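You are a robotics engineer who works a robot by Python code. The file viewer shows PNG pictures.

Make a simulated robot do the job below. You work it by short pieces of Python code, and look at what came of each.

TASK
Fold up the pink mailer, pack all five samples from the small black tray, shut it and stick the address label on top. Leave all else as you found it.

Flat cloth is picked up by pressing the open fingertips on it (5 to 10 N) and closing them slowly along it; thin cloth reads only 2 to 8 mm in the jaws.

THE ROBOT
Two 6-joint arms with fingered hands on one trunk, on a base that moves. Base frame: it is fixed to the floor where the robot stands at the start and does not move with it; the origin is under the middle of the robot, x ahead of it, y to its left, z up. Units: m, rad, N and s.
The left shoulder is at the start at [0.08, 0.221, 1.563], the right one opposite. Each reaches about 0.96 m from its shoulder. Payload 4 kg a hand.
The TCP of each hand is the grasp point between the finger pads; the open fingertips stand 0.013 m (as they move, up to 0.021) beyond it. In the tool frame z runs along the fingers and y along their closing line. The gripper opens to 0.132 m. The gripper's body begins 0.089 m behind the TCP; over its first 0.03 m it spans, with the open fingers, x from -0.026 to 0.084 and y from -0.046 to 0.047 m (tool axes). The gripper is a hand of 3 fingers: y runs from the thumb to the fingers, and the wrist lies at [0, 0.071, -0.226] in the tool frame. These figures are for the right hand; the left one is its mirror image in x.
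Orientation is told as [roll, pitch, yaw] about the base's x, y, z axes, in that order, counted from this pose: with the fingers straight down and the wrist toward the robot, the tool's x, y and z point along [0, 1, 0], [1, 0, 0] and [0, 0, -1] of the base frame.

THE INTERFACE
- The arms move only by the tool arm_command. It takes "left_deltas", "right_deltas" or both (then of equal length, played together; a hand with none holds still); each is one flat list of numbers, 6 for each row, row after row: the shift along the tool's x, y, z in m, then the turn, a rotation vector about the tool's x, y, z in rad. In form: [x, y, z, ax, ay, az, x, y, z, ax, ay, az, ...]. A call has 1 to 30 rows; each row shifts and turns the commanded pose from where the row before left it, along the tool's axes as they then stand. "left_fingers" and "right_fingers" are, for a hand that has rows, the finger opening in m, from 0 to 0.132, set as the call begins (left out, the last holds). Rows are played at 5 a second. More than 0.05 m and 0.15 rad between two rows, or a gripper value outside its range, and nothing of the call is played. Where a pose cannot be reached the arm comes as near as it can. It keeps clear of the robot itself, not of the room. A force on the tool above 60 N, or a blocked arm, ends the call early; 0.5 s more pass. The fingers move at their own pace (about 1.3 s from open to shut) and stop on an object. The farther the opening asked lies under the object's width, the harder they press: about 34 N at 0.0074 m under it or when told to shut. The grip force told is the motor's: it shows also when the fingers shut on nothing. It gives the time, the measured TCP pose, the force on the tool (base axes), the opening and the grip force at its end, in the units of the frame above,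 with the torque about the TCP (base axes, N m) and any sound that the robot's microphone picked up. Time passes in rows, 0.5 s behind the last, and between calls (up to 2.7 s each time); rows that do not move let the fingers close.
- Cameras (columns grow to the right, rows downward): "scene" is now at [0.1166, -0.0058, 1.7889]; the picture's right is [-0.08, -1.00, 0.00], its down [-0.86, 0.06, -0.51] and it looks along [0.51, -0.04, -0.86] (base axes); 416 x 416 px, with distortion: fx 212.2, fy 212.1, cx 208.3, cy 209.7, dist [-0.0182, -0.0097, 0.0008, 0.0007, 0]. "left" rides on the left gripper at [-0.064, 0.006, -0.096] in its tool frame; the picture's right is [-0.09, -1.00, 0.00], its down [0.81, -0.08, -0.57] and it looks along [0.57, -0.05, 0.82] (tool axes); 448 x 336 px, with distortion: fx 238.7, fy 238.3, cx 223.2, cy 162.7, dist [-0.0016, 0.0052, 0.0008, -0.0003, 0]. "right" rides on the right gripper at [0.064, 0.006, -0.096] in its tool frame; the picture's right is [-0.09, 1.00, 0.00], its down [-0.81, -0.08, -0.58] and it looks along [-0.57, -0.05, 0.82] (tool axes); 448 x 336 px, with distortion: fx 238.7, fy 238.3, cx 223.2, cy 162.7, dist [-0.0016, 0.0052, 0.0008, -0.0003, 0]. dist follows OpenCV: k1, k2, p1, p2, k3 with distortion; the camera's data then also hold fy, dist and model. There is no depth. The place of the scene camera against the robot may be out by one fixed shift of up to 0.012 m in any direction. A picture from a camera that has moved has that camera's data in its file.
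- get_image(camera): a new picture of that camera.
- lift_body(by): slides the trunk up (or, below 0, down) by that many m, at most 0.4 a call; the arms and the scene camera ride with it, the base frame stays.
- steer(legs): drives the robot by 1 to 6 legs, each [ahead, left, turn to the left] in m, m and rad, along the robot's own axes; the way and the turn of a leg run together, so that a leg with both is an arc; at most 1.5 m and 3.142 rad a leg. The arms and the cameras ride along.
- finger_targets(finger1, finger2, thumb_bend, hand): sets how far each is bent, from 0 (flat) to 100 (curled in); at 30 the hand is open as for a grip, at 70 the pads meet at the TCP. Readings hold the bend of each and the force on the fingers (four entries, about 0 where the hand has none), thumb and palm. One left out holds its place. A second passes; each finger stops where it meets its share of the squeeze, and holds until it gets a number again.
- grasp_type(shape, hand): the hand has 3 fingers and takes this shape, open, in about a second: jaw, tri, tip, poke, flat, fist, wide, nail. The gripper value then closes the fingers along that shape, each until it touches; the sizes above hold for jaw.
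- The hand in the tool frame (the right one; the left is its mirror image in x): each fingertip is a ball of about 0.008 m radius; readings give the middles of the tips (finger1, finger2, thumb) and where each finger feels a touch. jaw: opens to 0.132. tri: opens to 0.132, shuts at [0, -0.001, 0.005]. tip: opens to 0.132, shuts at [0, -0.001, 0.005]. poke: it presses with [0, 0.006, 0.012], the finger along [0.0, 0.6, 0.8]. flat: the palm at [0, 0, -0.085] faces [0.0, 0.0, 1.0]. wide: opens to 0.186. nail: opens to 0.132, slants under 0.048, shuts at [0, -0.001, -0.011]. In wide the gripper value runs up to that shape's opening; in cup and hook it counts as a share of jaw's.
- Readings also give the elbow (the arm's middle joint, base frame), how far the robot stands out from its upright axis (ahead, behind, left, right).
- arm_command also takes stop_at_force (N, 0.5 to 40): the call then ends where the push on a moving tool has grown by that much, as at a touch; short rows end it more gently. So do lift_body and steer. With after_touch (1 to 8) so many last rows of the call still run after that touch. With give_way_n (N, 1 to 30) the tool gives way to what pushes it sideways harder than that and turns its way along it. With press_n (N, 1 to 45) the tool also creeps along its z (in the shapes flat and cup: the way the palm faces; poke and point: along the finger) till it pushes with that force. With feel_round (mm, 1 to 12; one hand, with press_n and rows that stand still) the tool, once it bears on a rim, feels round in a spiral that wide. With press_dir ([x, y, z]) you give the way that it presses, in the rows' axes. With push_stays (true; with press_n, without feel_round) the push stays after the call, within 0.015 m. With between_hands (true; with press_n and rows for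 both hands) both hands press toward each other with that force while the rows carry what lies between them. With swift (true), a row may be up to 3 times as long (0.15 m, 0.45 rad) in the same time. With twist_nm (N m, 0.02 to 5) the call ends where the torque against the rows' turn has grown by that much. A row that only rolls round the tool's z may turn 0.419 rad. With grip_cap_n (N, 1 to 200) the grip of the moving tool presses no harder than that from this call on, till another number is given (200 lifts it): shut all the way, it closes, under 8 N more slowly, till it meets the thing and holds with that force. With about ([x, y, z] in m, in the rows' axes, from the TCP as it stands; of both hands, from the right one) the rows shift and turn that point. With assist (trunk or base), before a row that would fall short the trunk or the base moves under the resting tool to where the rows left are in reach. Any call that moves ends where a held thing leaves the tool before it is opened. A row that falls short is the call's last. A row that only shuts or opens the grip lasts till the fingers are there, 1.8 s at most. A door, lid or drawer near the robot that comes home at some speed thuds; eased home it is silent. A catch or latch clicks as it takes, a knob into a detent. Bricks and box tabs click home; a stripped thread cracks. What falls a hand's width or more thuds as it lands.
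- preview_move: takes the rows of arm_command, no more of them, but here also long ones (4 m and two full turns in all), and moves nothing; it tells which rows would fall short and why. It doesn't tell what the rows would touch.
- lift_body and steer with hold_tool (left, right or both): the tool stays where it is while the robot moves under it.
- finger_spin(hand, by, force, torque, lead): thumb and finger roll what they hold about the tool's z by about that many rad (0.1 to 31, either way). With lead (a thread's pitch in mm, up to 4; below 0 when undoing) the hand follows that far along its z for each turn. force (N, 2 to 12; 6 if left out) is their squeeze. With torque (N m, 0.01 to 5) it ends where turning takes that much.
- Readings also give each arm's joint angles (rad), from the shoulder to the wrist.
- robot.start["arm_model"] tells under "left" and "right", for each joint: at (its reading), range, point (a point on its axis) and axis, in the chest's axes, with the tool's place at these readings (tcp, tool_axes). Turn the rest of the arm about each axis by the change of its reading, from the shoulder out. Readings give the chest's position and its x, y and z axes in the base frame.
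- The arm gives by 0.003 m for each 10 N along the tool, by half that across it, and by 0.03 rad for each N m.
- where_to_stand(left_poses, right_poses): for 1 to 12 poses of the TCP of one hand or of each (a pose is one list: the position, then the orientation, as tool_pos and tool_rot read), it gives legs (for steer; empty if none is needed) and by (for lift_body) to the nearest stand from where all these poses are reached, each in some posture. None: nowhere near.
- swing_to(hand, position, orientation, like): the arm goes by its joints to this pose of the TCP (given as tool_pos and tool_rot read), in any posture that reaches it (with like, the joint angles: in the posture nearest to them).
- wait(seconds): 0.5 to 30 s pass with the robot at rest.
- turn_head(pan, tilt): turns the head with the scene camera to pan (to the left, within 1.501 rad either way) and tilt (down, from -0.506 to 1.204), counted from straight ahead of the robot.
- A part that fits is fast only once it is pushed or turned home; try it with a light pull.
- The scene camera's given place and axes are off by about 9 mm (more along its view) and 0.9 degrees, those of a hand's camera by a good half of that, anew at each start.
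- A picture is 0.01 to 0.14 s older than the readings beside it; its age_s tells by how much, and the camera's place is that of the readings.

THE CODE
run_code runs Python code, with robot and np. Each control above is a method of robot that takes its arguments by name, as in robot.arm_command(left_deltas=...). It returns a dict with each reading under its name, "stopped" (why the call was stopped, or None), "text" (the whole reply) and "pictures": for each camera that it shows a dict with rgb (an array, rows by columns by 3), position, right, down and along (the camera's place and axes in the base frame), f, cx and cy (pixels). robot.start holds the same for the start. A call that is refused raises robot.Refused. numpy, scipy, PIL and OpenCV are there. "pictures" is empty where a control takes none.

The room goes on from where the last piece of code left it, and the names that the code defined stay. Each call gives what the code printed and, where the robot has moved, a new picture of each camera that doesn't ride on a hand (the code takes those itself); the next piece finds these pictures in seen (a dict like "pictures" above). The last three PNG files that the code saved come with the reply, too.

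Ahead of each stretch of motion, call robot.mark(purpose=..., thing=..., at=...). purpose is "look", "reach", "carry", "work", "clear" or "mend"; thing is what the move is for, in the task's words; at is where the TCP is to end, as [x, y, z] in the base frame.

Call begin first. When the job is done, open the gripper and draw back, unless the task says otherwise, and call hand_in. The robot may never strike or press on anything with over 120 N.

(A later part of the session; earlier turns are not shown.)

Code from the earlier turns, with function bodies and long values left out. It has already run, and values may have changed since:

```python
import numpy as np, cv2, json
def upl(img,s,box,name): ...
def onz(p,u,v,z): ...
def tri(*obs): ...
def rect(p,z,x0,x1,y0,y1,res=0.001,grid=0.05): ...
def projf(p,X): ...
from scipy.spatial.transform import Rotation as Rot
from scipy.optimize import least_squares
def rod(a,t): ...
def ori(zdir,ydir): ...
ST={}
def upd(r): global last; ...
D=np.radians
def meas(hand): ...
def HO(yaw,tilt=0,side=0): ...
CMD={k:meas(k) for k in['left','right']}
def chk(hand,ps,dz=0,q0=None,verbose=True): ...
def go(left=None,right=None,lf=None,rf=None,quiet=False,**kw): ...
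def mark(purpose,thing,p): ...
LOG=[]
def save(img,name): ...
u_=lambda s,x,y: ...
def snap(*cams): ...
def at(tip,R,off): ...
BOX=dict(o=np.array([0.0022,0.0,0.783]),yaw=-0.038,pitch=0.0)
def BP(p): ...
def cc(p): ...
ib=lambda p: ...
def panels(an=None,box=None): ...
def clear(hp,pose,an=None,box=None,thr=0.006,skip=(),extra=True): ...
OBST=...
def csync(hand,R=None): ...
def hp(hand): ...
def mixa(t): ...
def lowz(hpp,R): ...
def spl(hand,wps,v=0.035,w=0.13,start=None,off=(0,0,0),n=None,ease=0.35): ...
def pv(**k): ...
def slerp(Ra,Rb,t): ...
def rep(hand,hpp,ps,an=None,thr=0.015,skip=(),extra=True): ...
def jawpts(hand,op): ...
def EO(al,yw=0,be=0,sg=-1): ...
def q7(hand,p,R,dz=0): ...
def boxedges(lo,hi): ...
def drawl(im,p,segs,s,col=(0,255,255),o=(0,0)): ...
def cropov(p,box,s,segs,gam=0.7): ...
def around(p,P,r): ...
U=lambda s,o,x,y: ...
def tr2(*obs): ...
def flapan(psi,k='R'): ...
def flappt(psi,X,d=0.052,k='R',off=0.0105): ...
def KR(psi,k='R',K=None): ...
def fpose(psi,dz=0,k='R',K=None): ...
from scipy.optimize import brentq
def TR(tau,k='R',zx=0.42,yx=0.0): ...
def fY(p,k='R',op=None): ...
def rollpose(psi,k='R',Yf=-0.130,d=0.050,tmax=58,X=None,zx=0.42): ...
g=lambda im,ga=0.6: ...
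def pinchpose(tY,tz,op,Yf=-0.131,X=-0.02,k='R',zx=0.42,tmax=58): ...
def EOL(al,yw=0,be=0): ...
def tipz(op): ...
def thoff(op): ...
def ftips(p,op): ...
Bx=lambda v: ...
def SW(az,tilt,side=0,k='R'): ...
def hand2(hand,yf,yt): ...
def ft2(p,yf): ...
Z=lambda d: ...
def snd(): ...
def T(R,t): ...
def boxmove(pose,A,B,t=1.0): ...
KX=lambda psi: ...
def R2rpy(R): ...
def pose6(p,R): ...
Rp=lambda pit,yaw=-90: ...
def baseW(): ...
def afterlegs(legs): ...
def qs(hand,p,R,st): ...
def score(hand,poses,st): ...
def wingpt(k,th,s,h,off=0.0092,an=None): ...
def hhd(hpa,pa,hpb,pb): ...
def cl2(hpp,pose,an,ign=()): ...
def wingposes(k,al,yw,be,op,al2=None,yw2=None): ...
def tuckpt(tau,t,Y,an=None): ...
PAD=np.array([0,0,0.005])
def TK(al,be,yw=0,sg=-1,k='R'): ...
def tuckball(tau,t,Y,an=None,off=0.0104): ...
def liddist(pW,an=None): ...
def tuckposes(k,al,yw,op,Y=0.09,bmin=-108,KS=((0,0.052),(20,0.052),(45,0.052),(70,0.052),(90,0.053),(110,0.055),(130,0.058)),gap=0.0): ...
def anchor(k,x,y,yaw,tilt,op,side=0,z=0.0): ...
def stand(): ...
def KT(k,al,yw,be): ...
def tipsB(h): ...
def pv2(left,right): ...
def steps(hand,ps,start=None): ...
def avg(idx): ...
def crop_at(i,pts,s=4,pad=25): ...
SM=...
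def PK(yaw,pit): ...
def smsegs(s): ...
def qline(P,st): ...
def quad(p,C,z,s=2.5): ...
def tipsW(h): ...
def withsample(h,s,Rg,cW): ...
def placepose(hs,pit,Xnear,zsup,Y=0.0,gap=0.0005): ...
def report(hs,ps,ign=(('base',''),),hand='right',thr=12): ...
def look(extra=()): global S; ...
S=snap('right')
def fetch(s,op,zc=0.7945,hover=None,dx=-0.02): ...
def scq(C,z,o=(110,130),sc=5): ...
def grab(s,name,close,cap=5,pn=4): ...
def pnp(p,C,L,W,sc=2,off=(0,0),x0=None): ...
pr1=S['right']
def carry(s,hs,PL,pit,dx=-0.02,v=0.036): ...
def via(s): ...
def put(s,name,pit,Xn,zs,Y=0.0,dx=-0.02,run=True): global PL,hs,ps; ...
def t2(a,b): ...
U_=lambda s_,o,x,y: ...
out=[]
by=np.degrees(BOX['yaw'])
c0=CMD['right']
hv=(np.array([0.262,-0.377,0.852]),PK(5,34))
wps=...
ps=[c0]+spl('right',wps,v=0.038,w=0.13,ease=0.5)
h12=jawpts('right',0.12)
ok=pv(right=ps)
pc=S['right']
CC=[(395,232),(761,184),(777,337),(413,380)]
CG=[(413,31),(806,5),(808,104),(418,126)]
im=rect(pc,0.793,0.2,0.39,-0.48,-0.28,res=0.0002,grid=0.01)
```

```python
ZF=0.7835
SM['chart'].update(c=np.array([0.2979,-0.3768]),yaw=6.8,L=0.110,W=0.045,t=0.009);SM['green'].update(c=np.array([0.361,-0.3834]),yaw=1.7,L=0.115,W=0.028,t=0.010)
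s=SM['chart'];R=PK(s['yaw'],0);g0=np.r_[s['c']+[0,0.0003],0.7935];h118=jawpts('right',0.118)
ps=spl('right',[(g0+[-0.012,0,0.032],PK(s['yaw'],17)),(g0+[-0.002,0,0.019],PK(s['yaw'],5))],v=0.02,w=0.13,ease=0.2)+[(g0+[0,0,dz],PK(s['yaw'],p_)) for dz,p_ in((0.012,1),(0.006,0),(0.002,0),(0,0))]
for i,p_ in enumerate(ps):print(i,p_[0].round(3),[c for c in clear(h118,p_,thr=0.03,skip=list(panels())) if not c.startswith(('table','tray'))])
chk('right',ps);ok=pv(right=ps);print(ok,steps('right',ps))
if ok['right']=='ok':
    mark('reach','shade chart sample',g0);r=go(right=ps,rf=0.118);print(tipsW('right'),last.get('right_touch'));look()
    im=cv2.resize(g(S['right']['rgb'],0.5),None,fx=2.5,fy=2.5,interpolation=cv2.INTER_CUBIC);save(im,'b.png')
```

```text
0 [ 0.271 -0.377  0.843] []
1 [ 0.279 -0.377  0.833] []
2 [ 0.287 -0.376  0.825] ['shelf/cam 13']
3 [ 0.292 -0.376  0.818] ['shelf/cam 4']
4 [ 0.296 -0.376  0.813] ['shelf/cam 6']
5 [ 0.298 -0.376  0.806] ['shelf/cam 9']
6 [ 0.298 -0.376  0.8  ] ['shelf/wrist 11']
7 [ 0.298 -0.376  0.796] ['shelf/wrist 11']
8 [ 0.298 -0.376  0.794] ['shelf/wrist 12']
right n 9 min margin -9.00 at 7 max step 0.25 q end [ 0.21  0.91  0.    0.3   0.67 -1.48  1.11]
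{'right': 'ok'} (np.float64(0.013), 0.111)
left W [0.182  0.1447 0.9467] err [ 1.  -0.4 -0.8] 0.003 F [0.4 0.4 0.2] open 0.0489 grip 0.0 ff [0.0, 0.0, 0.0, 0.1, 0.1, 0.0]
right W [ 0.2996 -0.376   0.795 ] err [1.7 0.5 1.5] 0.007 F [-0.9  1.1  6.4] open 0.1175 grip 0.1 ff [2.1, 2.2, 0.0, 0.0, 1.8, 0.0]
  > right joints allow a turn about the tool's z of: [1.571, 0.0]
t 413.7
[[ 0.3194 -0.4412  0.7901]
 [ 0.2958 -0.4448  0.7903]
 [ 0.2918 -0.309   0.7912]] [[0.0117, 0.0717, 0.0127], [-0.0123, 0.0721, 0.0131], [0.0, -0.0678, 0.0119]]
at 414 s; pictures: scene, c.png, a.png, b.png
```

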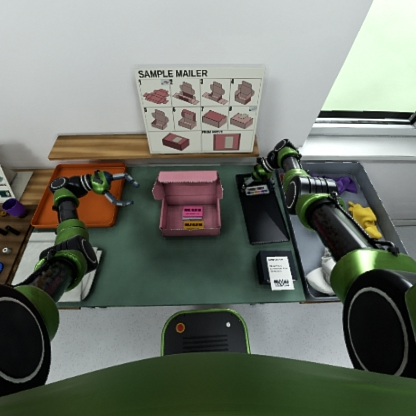

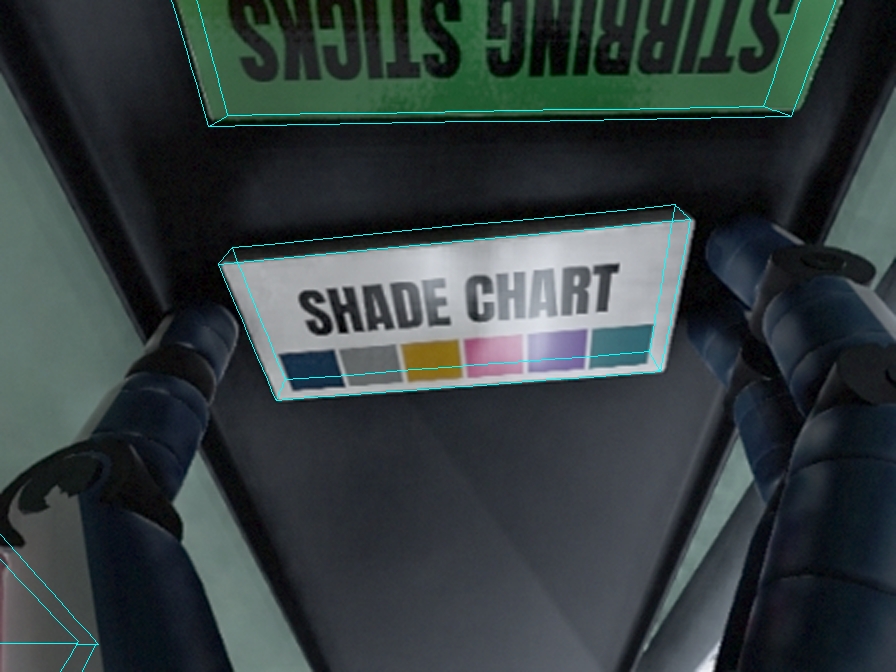

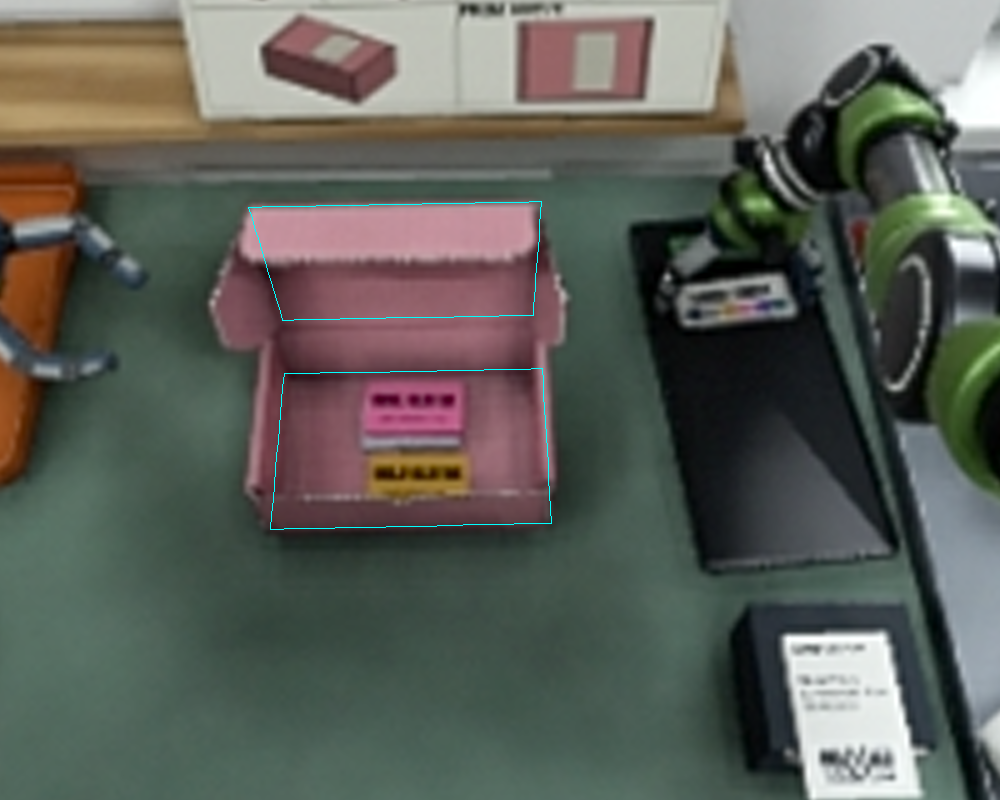

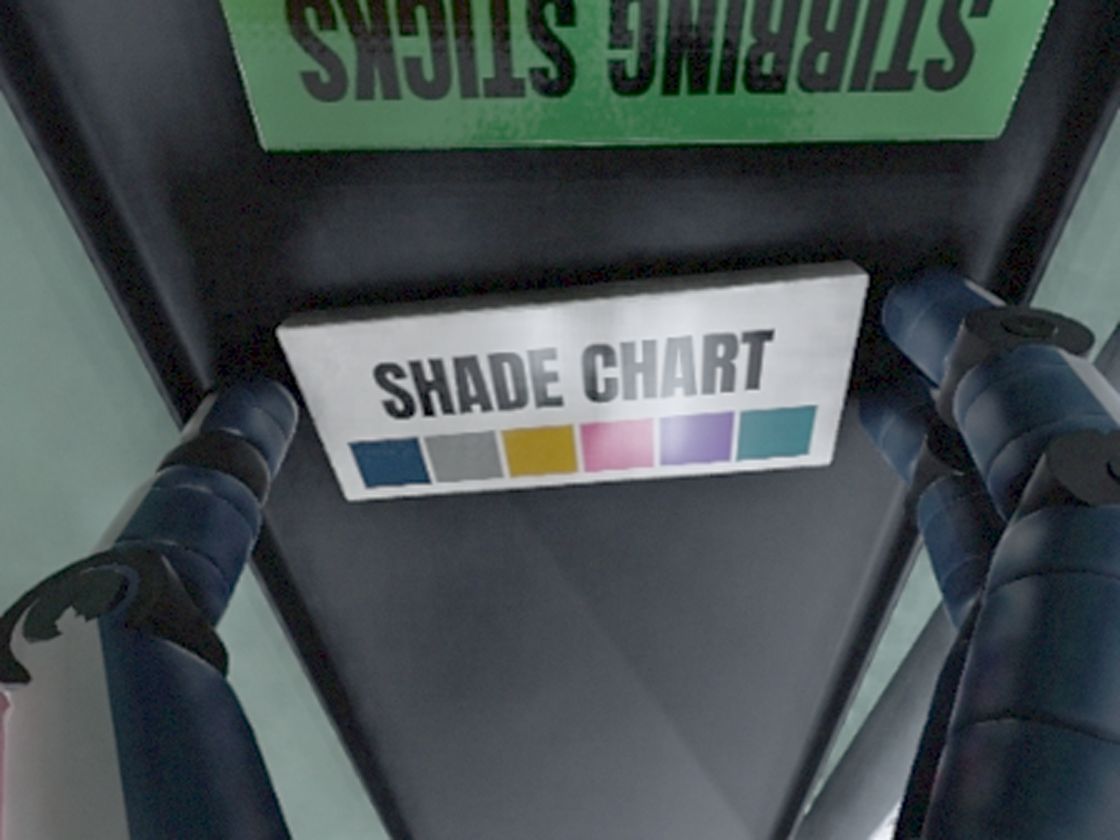

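```python
s['t']=0.008
r=go(right=[CMD['right']]*3,rf=0.09,grip_cap_n=4);print(tipsW('right'),ST['right_fingertips'])
pg0=snap('right')['right'];save(cv2.resize(g(pg0['rgb'],0.5),None,fx=2.5,fy=2.5,interpolation=cv2.INTER_CUBIC),'b.png')
R=CMD['right'][1];c0=CMD['right'][0];R3=PK(4,0)
tgt=np.array([0.245,-0.2905,0.800])
def lerp(u,z):return (np.r_[c0[:2]+(tgt[:2]-c0[:2])*u,z],slerp(R,R3,u))
ps=[lerp(0,0.8015),(np.r_[c0[:2]+[-0.008,0.002],0.8085],R),lerp(0.42,0.809),lerp(0.8,0.8085),lerp(1,0.8055),lerp(1,0.803),lerp(1,0.8015),lerp(1,0.800)]
hc=jawpts('right',0.106)
for i,p_ in enumerate(ps):print(i,p_[0].round(4),[c for c in clear(hc,p_,thr=0.025) if not c.startswith(('table','tray'))])
print(steps('right',ps),pv(right=ps),ST['chest position'])
```

```text
left W [0.1824 0.1446 0.9465] err [ 1.5 -0.6 -1. ] 0.003 F [0.5 0.7 0.5] open 0.0489 grip 0.1 ff [0.0, 0.1, 0.0, 0.0, 0.0, 0.1]
right W [ 0.3001 -0.3756  0.7968] err [2.2 0.9 3.3] 0.008 F [-1.1  0.6  7.7] open 0.1049 grip 4.0 ff [4.3, 4.2, 0.0, 0.1, 6.1, 0.0]
  > right joints allow a turn about the tool's z of: [1.571, 0.0]
t 414.8
[[ 0.3185 -0.4361  0.7919]
 [ 0.2952 -0.4387  0.791 ]
 [ 0.2927 -0.3139  0.7922]] [[0.0112, 0.0622, 0.0054], [-0.0122, 0.062, 0.0062], [-0.0002, -0.0622, 0.0042]]
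0 [ 0.2979 -0.3765  0.8015] ['shelf/wrist 11']
1 [ 0.2899 -0.3745  0.8085] ['shelf/cam 10']
2 [ 0.2757 -0.3404  0.809 ] ['shelf/cam 13']
3 [ 0.2556 -0.3077  0.8085] ['shelf/cam 24']
4 [ 0.245  -0.2905  0.8055] []
5 [ 0.245  -0.2905  0.803 ] []
6 [ 0.245  -0.2905  0.8015] []
7 [ 0.245  -0.2905  0.8   ] []
(np.float64(0.038), 0.021) {'right': 'ok'} [0.2237, 0.1508, 1.3804]
at 415 s; pictures: scene, b.png
```

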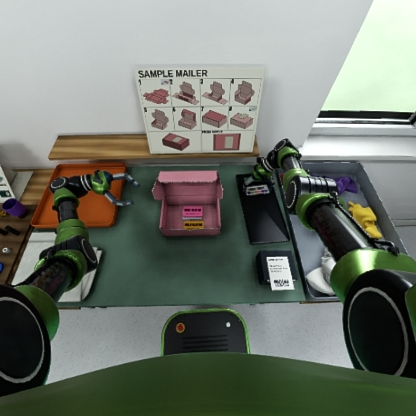

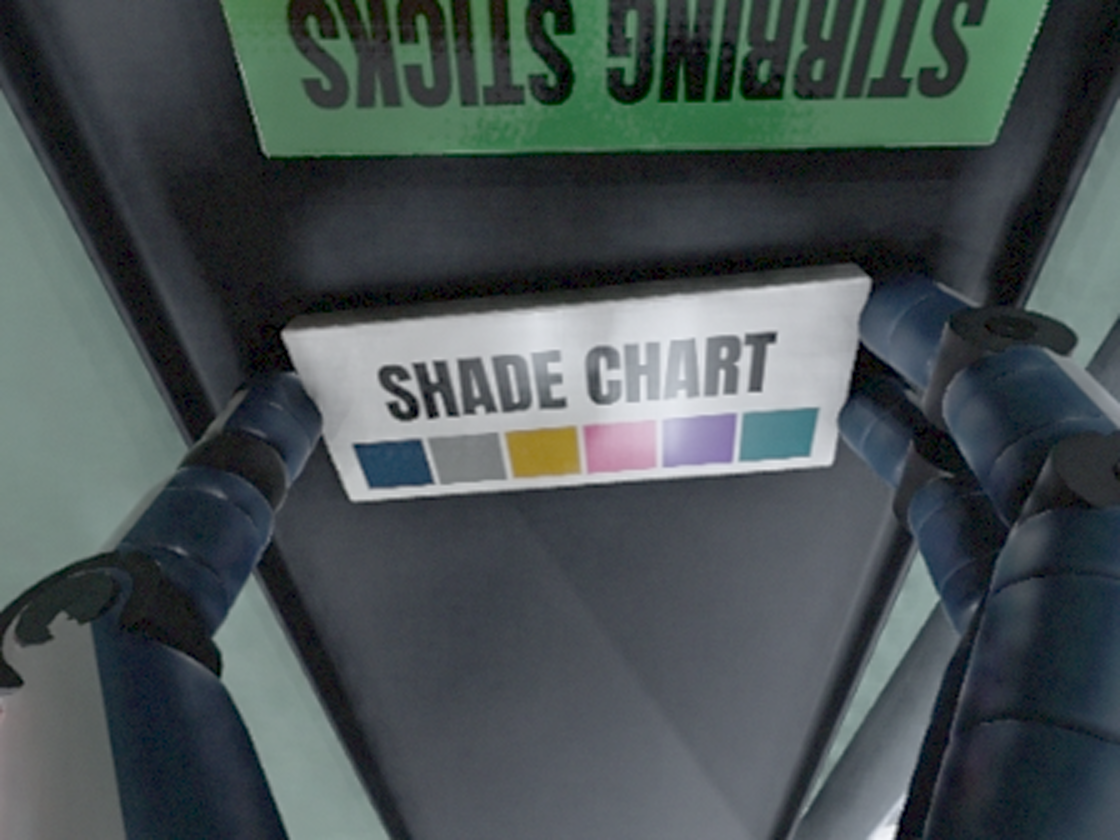

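```python
mark('carry','shade chart sample',tgt)
r=go(right=ps);print(tipsW('right'),last.get('right_touch'))
look();save(cv2.resize(g(S['right']['rgb'],0.5),None,fx=2.5,fy=2.5,interpolation=cv2.INTER_CUBIC),'b.png')
```

```text
STOPPED: stopped in row 8 (right hand): the held thing left the tool; the commanded pose is now the measured one
left W [0.1824 0.1455 0.9461] err [ 1.4  0.3 -1.4] 0.002 F [ 0.4 -0.2 -0.5] open 0.0489 grip 0.1 ff [0.0, 0.0, 0.1, 0.0, 0.1, 0.0]
right W [ 0.2447 -0.2902  0.8061] err [-0.3  0.3  6.1] 0.004 F [-0.3  0.3 -0.5] open 0.0872 grip 3.8 ff [0.0, 0.0, 0.0, 0.0, 0.0, 0.0]
  > right joints allow a turn about the tool's z of: [1.396, -4.538]
  > stopped in row 8 (right hand): the held thing left the tool; the commanded pose is now the measured one
t 416.7
[[ 0.2599 -0.3426  0.8007]
 [ 0.2364 -0.3436  0.8018]
 [ 0.2407 -0.2391  0.802 ]] None
at 417 s; pictures: scene, c.png, a.png, b.png
```

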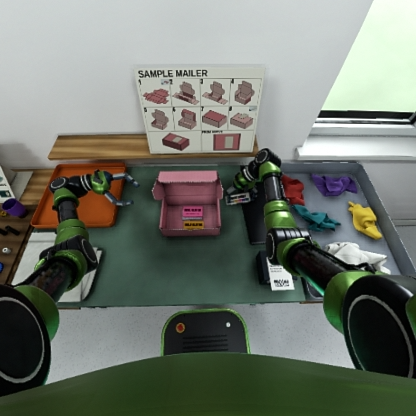

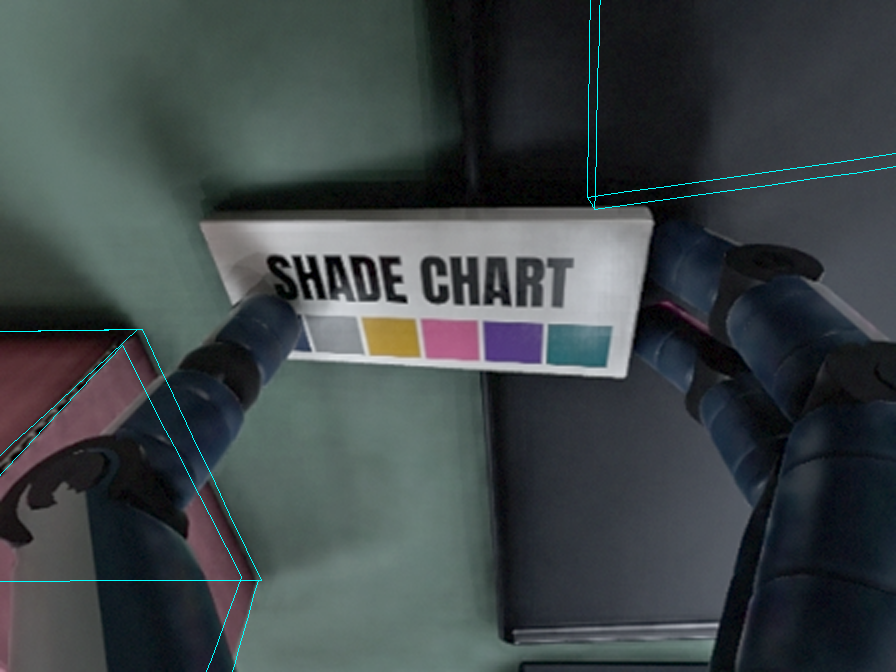

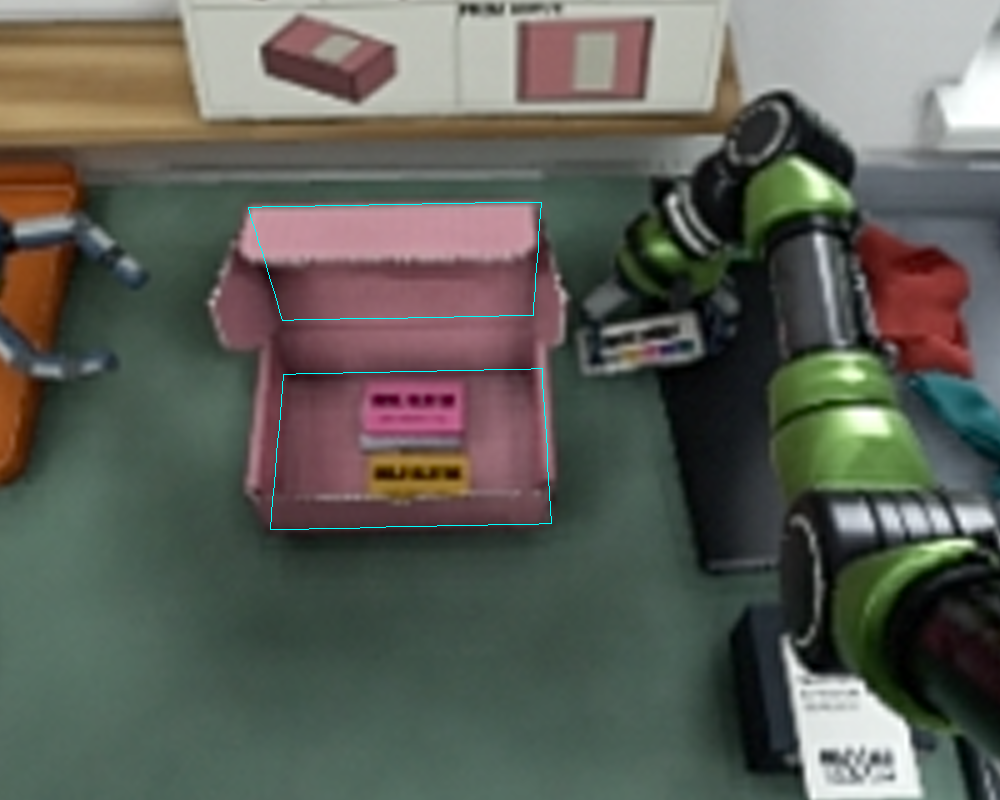

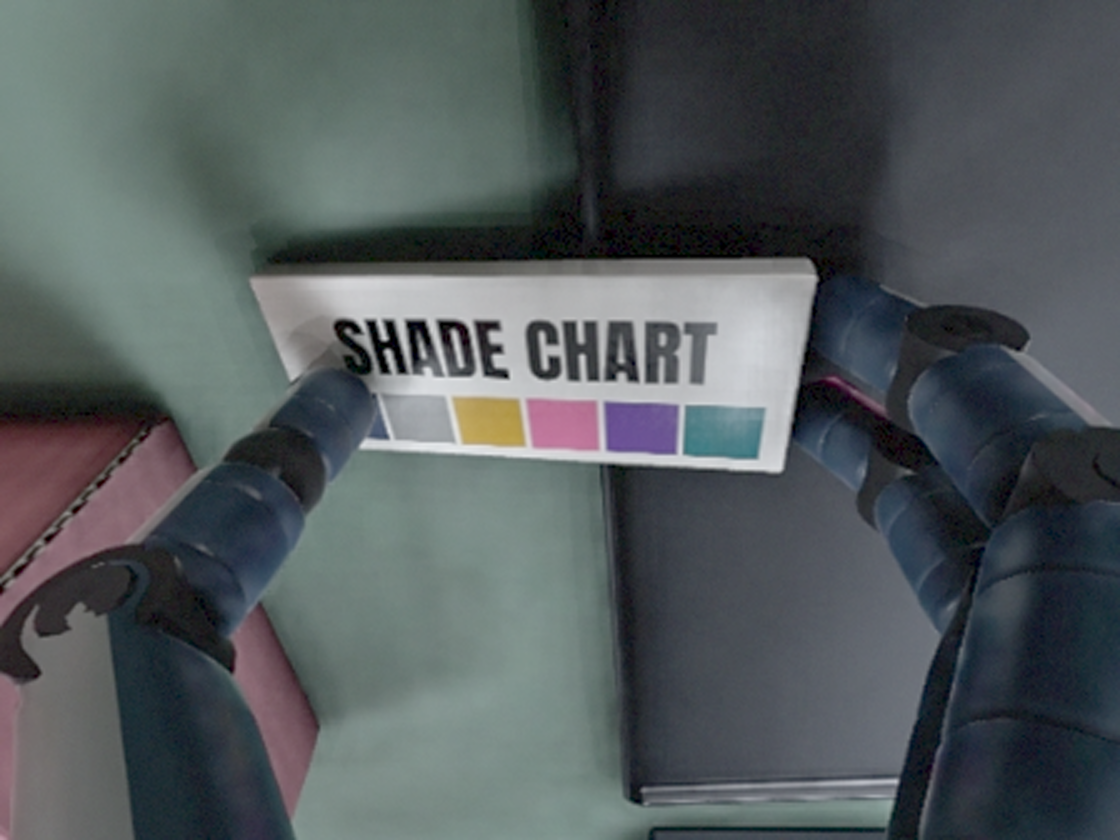

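```python
pk=S['right'];L_,W_=0.110,0.045
loc=np.array([[W_/2,L_/2,0],[W_/2,-L_/2,0],[-W_/2,-L_/2,0]]);uv=np.array([u_(2.5,*c) for c in((251,277),(817,272),(783,473))]);ue=np.array(u_(2.5,362,448))
def f(x):
    R_=Rot.from_euler('ZX',[x[3],x[4]]).as_matrix()
    return np.r_[(projf(pk,loc@R_.T+x[:3])-uv).ravel(),(projf(pk,np.array([[-W_/2,x[5],0]])@R_.T+x[:3])-ue).ravel()]
r_=least_squares(f,[0.245,-0.28,0.797,0.15,-0.15,0.04]);x=r_.x;Rch=Rot.from_euler('ZX',x[3:5]).as_matrix();cch=x[:3]
print(cch.round(4),np.degrees(x[3:5]).round(1),r_.fun.round(1));print((loc@Rch.T+cch).round(4))
print('rim',[onz(pk,*u_(2.5,*c),0.7905).round(4) for c in((590,230),(606,480),(630,790))])
for yaw in(-171,-165):
  for tilt in(0,5,10):
    for side in(0,-8,8):
        R_=HO(yaw,tilt,side);q,m,sl=qs('right',np.array([0.243,-0.275,0.797]),R_,stand());q2,m2,_=qs('right',np.array([0.243,-0.275,0.84]),R_,stand())
        print(yaw,tilt,side,R_[:,2].round(2),q[4:].round(2),'%.2f %.2f'%(m,m2))
```

```text
[ 0.2474 -0.2801  0.7971] [  3.2 -10.6] [-0.1 -0.  -0.1  0.2  0.2 -0.1  0.  -0.1]
[[ 0.2668 -0.2249  0.7869]
 [ 0.2729 -0.3329  0.8072]
 [ 0.228  -0.3354  0.8072]]
rim [array([ 0.2757, -0.2952,  0.7905]), array([ 0.2117, -0.2989,  0.7905]), array([ 0.0376, -0.3108,  0.7905])]
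-171 0 0 [ 0.  0. -1.] [ 0.05 -0.95  3.06] -0.06 -0.07
-171 0 -8 [-0.02  0.14 -0.99] [ 0.23 -0.96  3.  ] 0.00 -0.03
-171 0 8 [ 0.02 -0.14 -0.99] [-0.13 -0.94  3.13] -0.13 -0.11
-171 5 0 [ 0.09  0.01 -1.  ] [ 0.06 -0.86  3.05] -0.05 -0.06
-171 5 -8 [ 0.06  0.15 -0.99] [ 0.26 -0.88  2.97] 0.04 -0.00
-171 5 8 [ 0.11 -0.12 -0.99] [-0.14 -0.86 -3.14] -0.14 -0.12
-171 10 0 [ 0.17  0.03 -0.98] [ 0.08 -0.77  3.04] -0.04 -0.05
-171 10 -8 [ 0.15  0.16 -0.98] [ 0.3  -0.79  2.93] 0.08 0.03
-171 10 8 [ 0.19 -0.11 -0.98] [-0.15 -0.76 -3.12] -0.12 -0.14
-165 0 0 [ 0.  0. -1.] [ 0.15 -0.96  2.92] 0.09 0.07
-165 0 -8 [-0.04  0.13 -0.99] [ 0.32 -0.99  2.86] 0.14 0.10
-165 0 8 [ 0.04 -0.13 -0.99] [-0.03 -0.94  2.98] 0.02 0.03
-165 5 0 [ 0.08  0.02 -1.  ] [ 0.18 -0.88  2.89] 0.11 0.08
-165 5 -8 [ 0.05  0.16 -0.99] [ 0.37 -0.91  2.82] 0.19 0.14
-165 5 8 [ 0.12 -0.11 -0.99] [-0.02 -0.85  2.98] 0.02 0.03
-165 10 0 [ 0.17  0.04 -0.98] [ 0.22 -0.79  2.86] 0.14 0.11
-165 10 -8 [ 0.13  0.18 -0.98] [ 0.43 -0.83  2.76] 0.24 0.18
-165 10 8 [ 0.2  -0.09 -0.98] [-0.01 -0.75  2.97] 0.03 0.03
at 417 s; pictures: none, as the robot has not moved
```

```python
n_=Rch[:,2];yaw=-158
R=ori(-n_,[np.cos(D(yaw)),np.sin(D(yaw)),0]);OPc=0.064;FMc=np.array([0,OPc/2+0.008,0.005])
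def tcp_at(u):return at(cch+Rch[:,1]*u-n_*0.0045,R,PAD)
u=brentq(lambda u:(tcp_at(u)[0]+R@FMc)[1]+0.3003,-0.05,0.05);gp=tcp_at(u)
print(u,gp[0].round(4),[(gp[0]+R@np.array(t)).round(4) for t in((0.012,0.04,0.005),(-0.012,0.04,0.005),(0,-0.04,0.004))])
csync('right',meas('right')[1]);c0=CMD['right']
wps=[(c0[0]+[0,0,0.022],slerp(c0[1],R,0.12)),(gp[0]+[0,0,0.036],slerp(c0[1],R,0.6)),(gp[0]+[0,0,0.02],R)]
ps=spl('right',wps,v=0.02,w=0.135,ease=0.2)+[(gp[0]+[0,0,dz],R) for dz in(0.011,0.004,0.0)]
hcc=jawpts('right',OPc)
for i,p_ in enumerate(ps):print(i,p_[0].round(3),[c for c in clear(hcc,p_,thr=0.035) if not c.startswith(('table','tray'))])
chk('right',ps);print(steps('right',ps),pv(right=ps))
```

```text
-0.004841872385854158 [ 0.2477 -0.2848  0.7984] [array([ 0.215 , -0.3113,  0.798 ]), array([ 0.2061, -0.2893,  0.7938]), array([ 0.2849, -0.271 ,  0.7922])]
0 [ 0.246 -0.289  0.823] ['shelf/cam 23']
1 [ 0.246 -0.289  0.829] ['shelf/cam 22']
2 [ 0.246 -0.288  0.831] ['shelf/cam 24']
3 [ 0.247 -0.287  0.833] ['shelf/cam 27']
4 [ 0.247 -0.286  0.834] ['shelf/cam 31']
5 [ 0.248 -0.285  0.834] []
6 [ 0.248 -0.285  0.834] []
7 [ 0.248 -0.285  0.832] []
8 [ 0.248 -0.285  0.828] []
9 [ 0.248 -0.285  0.823] ['wR/wrist 34']
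10 [ 0.248 -0.285  0.818] ['lid/wrist 34', 'wR/wrist 29']
11 [ 0.248 -0.285  0.809] ['lid/wrist 34', 'wR/wrist 29']
12 [ 0.248 -0.285  0.802] ['lid/wrist 34', 'wR/wrist 28']
13 [ 0.248 -0.285  0.798] ['lid/wrist 34', 'wR/wrist 28']
right n 14 min margin 0.18 at 10 max step 0.14 q end [-0.1   0.31  0.    1.34  0.02 -0.99  2.82]
(np.float64(0.017), 0.127) {'right': 'ok'}
at 417 s; pictures: scene
```

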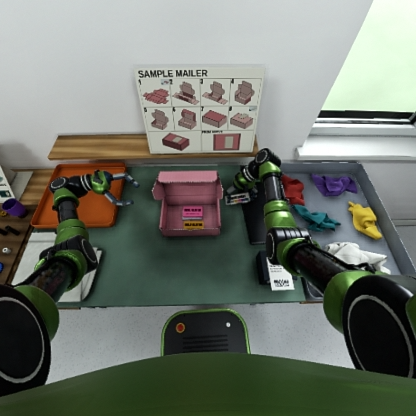

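```python
yaw=-161;R=ori(-n_,[np.cos(D(yaw)),np.sin(D(yaw)),0])
u=brentq(lambda u:(tcp_at(u)[0]+R@FMc)[1]+0.3002,-0.05,0.05);gp=tcp_at(u)
wps=[(c0[0]+[-0.002,0,0.022],slerp(c0[1],R,0.12)),(gp[0]+[0,0,0.034],slerp(c0[1],R,0.6)),(gp[0]+[0,0,0.02],R)]
ps=spl('right',wps,v=0.02,w=0.135,ease=0.2)+[(gp[0]+[0,0,dz],R) for dz in(0.011,0.004,0.0)]
chk('right',ps);ok=pv(right=ps);print(steps('right',ps),ok)
if ok['right']=='ok':
    mark('mend','shade chart sample',gp[0])
    r=go(right=ps[:3],quiet=True);r=go(right=ps[3:],rf=OPc);print(tipsW('right'),last.get('right_touch'))
    look();save(cv2.resize(g(S['right']['rgb'],0.5),None,fx=2.5,fy=2.5,interpolation=cv2.INTER_CUBIC),'c.png')
```

```text
right n 14 min margin 0.12 at 13 max step 0.14 q end [-0.1   0.31  0.    1.35 -0.02 -0.98  2.88]
(np.float64(0.017), 0.132) {'right': 'ok'}
left W [0.1821 0.1458 0.9461] err [ 1.1  0.7 -1.4] 0.003 F [ 0.1 -0.3  0.2] open 0.0489 grip 0.1 ff [0.1, 0.0, 0.1, 0.0, 0.1, 0.1]
right W [ 0.2481 -0.2876  0.8044] err [ 0.3 -1.   5.6] 0.009 F [-0.9  0.5  9.6] open 0.0639 grip 0.0 ff [0.1, 9.9, 0.0, 0.0, 0.0, 0.1]
  > right joints allow a turn about the tool's z of: [0.0, -2.618]
t 421.5
[[ 0.2149 -0.3115  0.8038]
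 [ 0.2053 -0.2904  0.8   ]
 [ 0.2873 -0.2752  0.7983]] [None, [-0.0065, 0.0418, 0.0139], None]
at 421 s; pictures: scene, a.png, c.png
```

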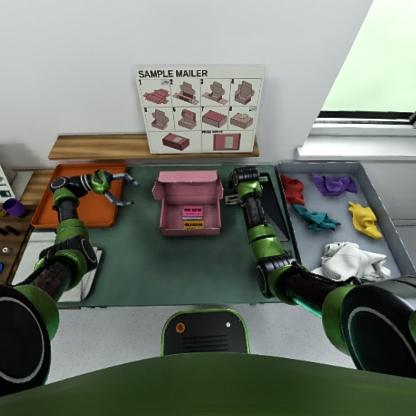

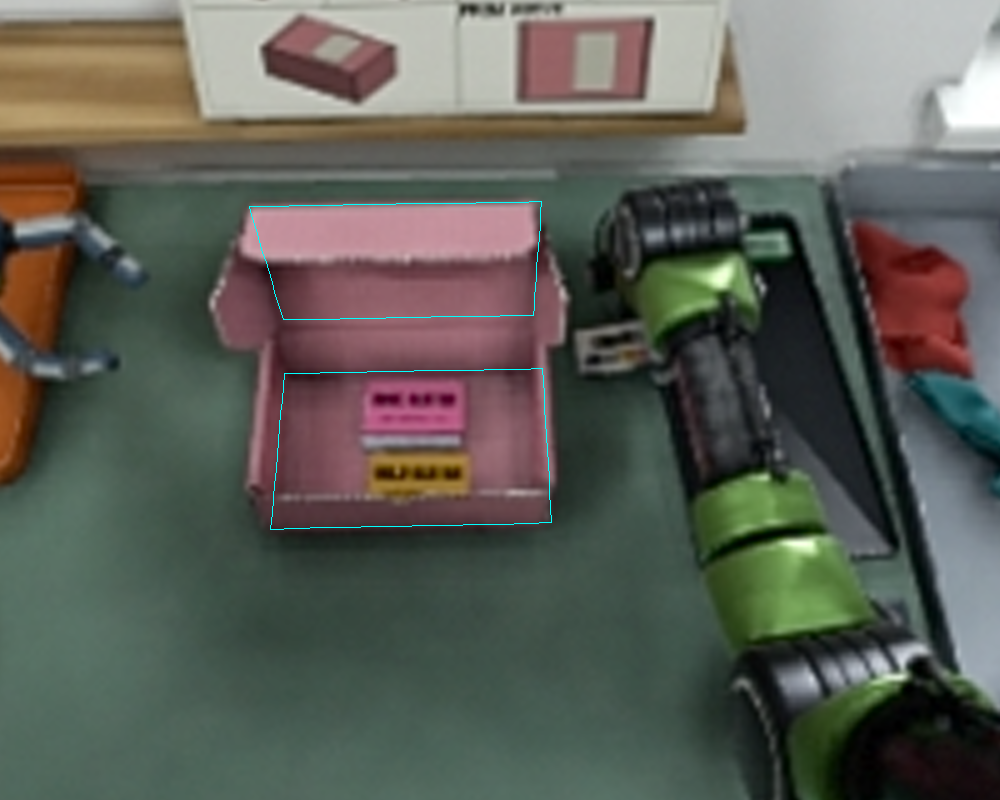

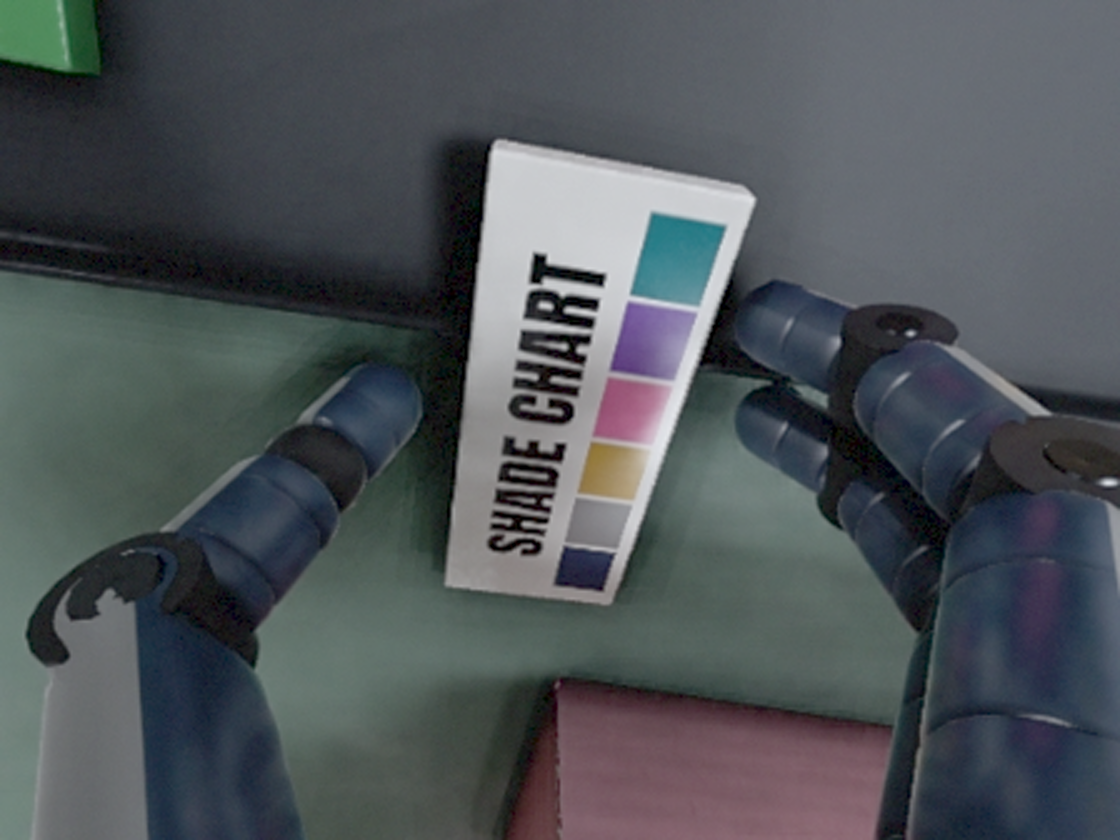

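```python
pk2=S['right']
c,Rg,Q,res=pnp(pk2,[(445,586),(492,149),(755,197),(611,604)],0.110,0.045,sc=2.5,x0=np.r_[cch,-0.18,0,0.06])
print(c.round(4),Rot.from_matrix(Rg).as_euler('ZXY',degrees=True).round(1),res.round(1));print(Q.round(4))
for z in(0.7915,):print('rim top',[onz(pk2,*u_(2.5,*c_),z).round(4) for c_ in((5,243),(200,283),(430,328),(720,372))])
print('rim foot',[onz(pk2,*u_(2.5,*c_),0.780).round(4) for c_ in((5,270),(200,300),(720,377))])
upl(g(pk2['rgb'],0.4),6,(230,80,400,200),'a.png')
```

```text
[ 0.2464 -0.2789  0.7975] [ 2.5 -9.5 -0.9] [ 0.1  0.1 -0.  -0.2 -0.   0.2  0.  -0.1]
[[ 0.2666 -0.2237  0.7888]
 [ 0.2712 -0.3321  0.8069]
 [ 0.2263 -0.3341  0.8062]
 [ 0.2216 -0.2257  0.7881]]
rim top [array([ 0.3615, -0.2944,  0.7915]), array([ 0.3255, -0.2942,  0.7915]), array([ 0.2792, -0.2945,  0.7915]), array([ 0.216 , -0.2977,  0.7915])]
rim foot [array([ 0.3717, -0.2844,  0.78  ]), array([ 0.3314, -0.2863,  0.78  ]), array([ 0.211 , -0.2928,  0.78  ])]
at 421 s; pictures: a.png
```

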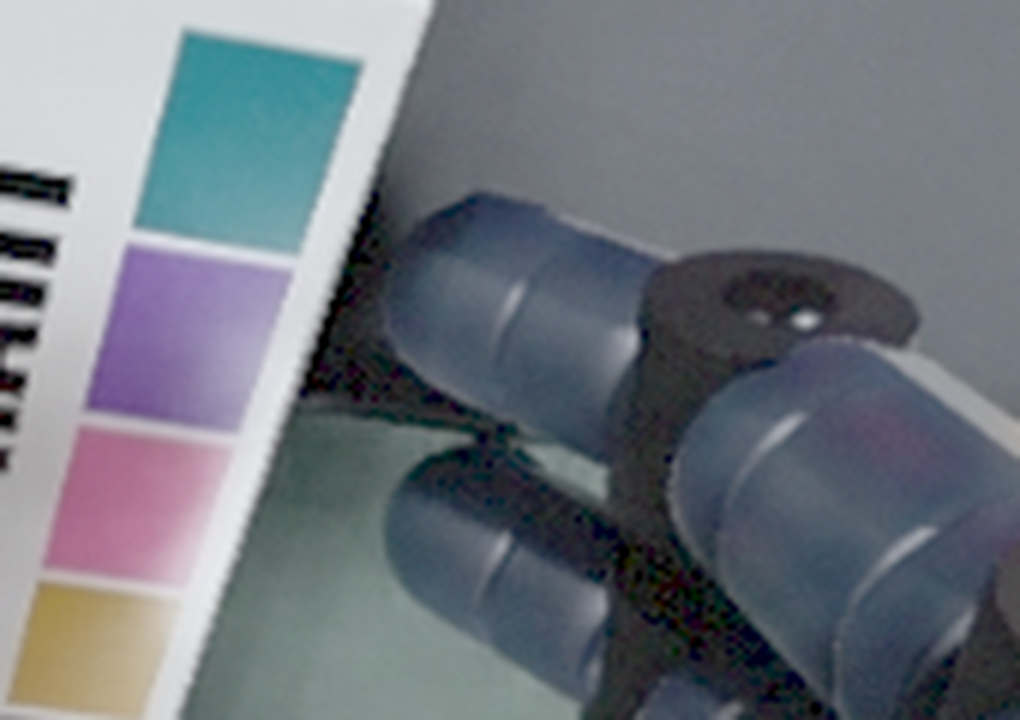

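```python
g1=gp[0]+[-0.0012,0.0036,-0.0003]
ps=[(gp[0]+[0,0.001,0.007],R),(g1+[0,0,0.006],R),(g1+[0,0,0.002],R),(g1,R)]
mark('mend','shade chart sample',g1)
r=go(right=ps);print(tipsW('right'),last.get('right_touch'))
dep=lambda:[round(float((c-t)@Rg[:,2]),4) for t in tipsW('right')]
print(dep())
if ST['right_contact_force'][2]<3.5:
    r=go(right=[CMD['right']]*3,rf=0.03,grip_cap_n=5);print(tipsW('right'),last.get('right_touch'),dep())
look();save(cv2.resize(g(S['right']['rgb'],0.5),None,fx=2.5,fy=2.5,interpolation=cv2.INTER_CUBIC),'c.png')
```

```text
left W [0.1825 0.1456 0.9459] err [ 1.6  0.5 -1.6] 0.003 F [ 0.3 -0.2 -0.3] open 0.0489 grip 0.0 ff [0.1, 0.0, 0.0, 0.0, 0.1, 0.0]
right W [ 0.2471 -0.285   0.7986] err [ 0.5 -2.   0.1] 0.007 F [-0.1  0.6 -0.6] open 0.0633 grip 0.0 ff [0.1, 0.0, 0.1, 0.1, 0.0, 0.0]
  > right joints allow a turn about the tool's z of: [0.0, -2.618]
t 422.7
[[ 0.2139 -0.3089  0.7978]
 [ 0.2052 -0.2875  0.7932]
 [ 0.2863 -0.2725  0.7928]] None
[0.0038, 0.0047, 0.0045]
left W [0.1824 0.1456 0.946 ] err [ 1.5  0.5 -1.5] 0.003 F [-1.  -0.3  1. ] open 0.0489 grip 0.0 ff [0.0, 0.0, 0.0, 0.1, 0.1, 0.0]
right W [ 0.2468 -0.2852  0.7984] err [ 0.2 -2.2 -0.1] 0.005 F [-0.4 -0.1 -1.1] open 0.0435 grip 5.2 ff [2.3, 1.5, 0.1, 0.0, 3.7, 0.1]
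  > right joints allow a turn about the tool's z of: [0.0, -2.618]
t 423.8
[[ 0.2221 -0.307   0.7962]
 [ 0.2157 -0.2842  0.7933]
 [ 0.2743 -0.2766  0.7935]] [[0.013, 0.0236, 0.0051], [-0.0102, 0.0217, 0.0058], [-0.001, -0.0219, 0.0045]] [0.0053, 0.0043, 0.0042]
at 424 s; pictures: scene, a.png, c.png
```

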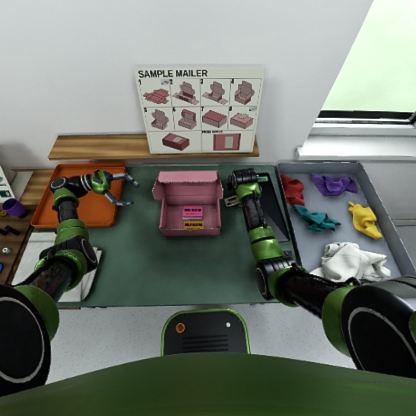

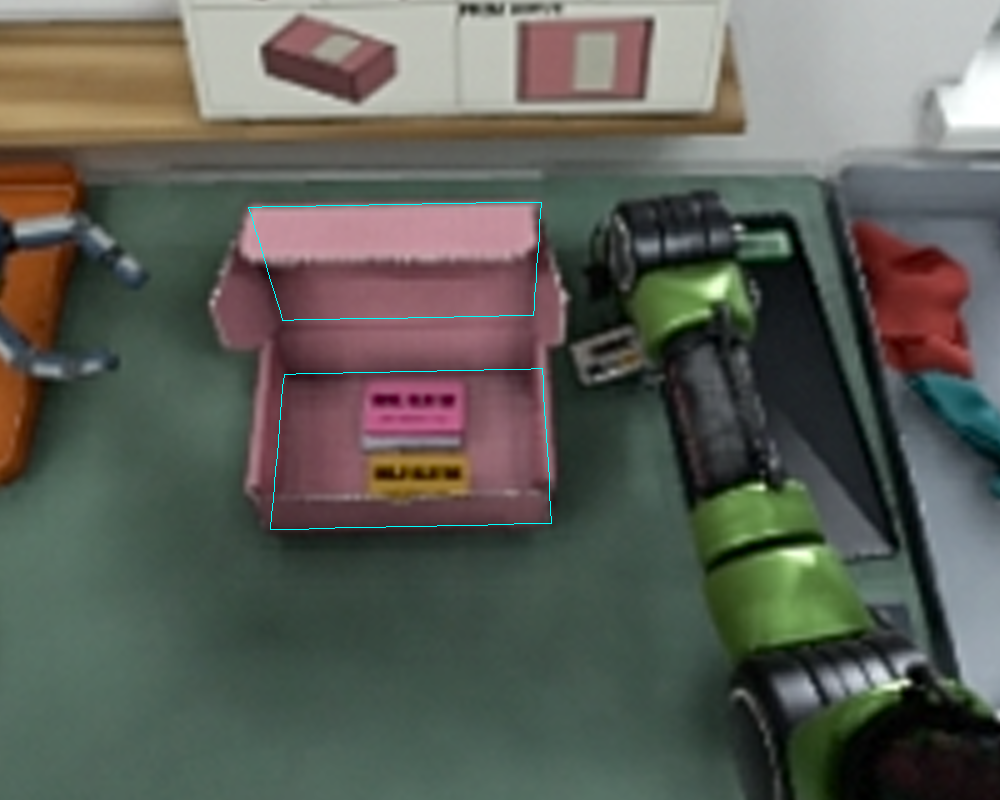

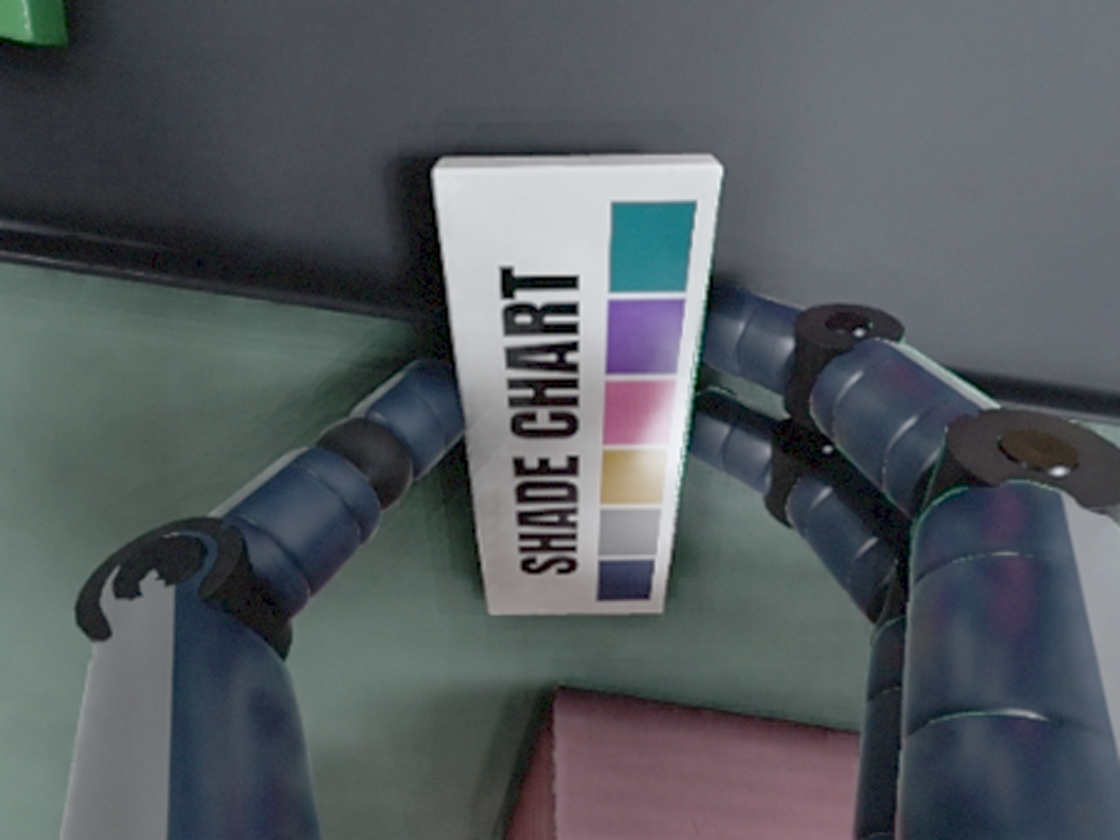

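```python
pk3=S['right']
c3,Rg3,Q,res=pnp(pk3,[(489,613),(432,169),(723,168),(663,612)],0.110,0.045,sc=2.5,x0=np.r_[cch,-0.18,0,0.25])
pm,Rm_=meas('right');print(c3.round(4),res.round(1),'in tool',((c3-pm)@Rm_).round(4),Rot.from_matrix(Rm_.T@Rg3).as_euler('ZXY',degrees=True).round(1))
print('rose',scq([(364,381),(465,381),(464,432),(363,432)],0.8065).tolist())
def boxpts(c,R_,L,W,t):
    pts=[]
    for a,b in boxedges((-W/2,-L/2,-t),(W/2,L/2,0)):
        for u in np.linspace(0,1,6):pts.append(np.r_[(c+R_@(a*(1-u)+b*u)-pm)@Rm_,0.0])
    return pts
h0=hp('right');P_=boxpts(c3,Rg3,0.110,0.045,0.009);hs=(np.vstack([h0[0],P_]),h0[1]+['smp']*len(P_))
by=np.degrees(BOX['yaw']);e=Rm_.T@Rg3[:,1];sk=np.degrees(np.arctan2(e[1],-e[0]));print('skew',sk)
def PKc(pit):return rod([0,0,1],D(by))@rod([0,1,0],-D(pit))@HO(-90-sk)
Rf=PKc(18);Pb=np.array(P_)[:,:3]@Rf.T@rod([0,0,1],BOX['yaw']);print(Pb.min(0).round(4),Pb.max(0).round(4))
PL=(BP((0.022,0.0,0.0135-Pb[:,2].min())),Rf);print(ib(PL[0]))
R=CMD['right'][1];c0=CMD['right'][0]
lift=[(c0+[0,0,dz],R) for dz in(0.006,0.016)]
wps=[(c0+[-0.02,-0.004,0.045],slerp(R,PKc(30),0.15)),(np.array([0.15,-0.29,0.895]),slerp(R,PKc(30),0.6)),(BP((-0.06,-0.15,0.138)),PKc(31)),(BP((-0.045,-0.03,0.138)),PKc(35)),(BP((-0.012,0,0.095)),PKc(33)),(PL[0]+Bx((-0.004,0,0.016)),PKc(22)),PL]
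ps=lift+spl('right',wps,start=lift[-1],v=0.036,w=0.14,ease=0.4)
m=report(hs,ps,thr=22);print(pv(right=ps))
```

```text
[ 0.2428 -0.2766  0.7974] [-0.  -0.2  0.1  0.5  0.1 -0.5 -0.3  0.2] in tool [-0.0094  0.0011 -0.0006] [ 95.1  -0.6 179.8]
rose [[0.0521, 0.0412, 0.024], [0.05, -0.0475, 0.024], [-0.0013, -0.0459, 0.024], [0.0008, 0.0403, 0.024]]
skew -5.122508950283023
[-0.0616 -0.0245 -0.0274] [0.0462 0.0206 0.0143]
[0.022  0.     0.0409]
  0 [ 0.095 -0.208  0.022] (24.2, 'wR/wrist') ['table/smp 5', 'tray/f1d -1']
  4 [ 0.069 -0.213  0.066] (21.3, 'wR/wrist') []
  5 [ 0.057 -0.214  0.077] (21.1, 'wR/wrist') []
  16 [-0.05  -0.047  0.138] (20.2, 'F/smp') []
  17 [-0.042 -0.024  0.136] (16.1, 'F/smp') []
  18 [-0.027 -0.007  0.116] (8.0, 'F/smp') []
  19 [-0.011  0.     0.093] (15.2, 'tuck/cam') []
  20 [0.006 0.    0.075] (21.7, 'tuck/cam') []
  21 [0.018 0.    0.058] (18.0, 'B/smp') []
  22 [0.022 0.    0.041] (5.4, 'tuck/wrist') []
n 23 (np.float64(0.038), 0.134)
right n 23 min margin 0.11 at 0 max step 0.14 q end [-0.39  0.22  0.    1.51  0.56 -1.25  1.75]
{'right': 'ok'}
at 424 s; pictures: scene
```

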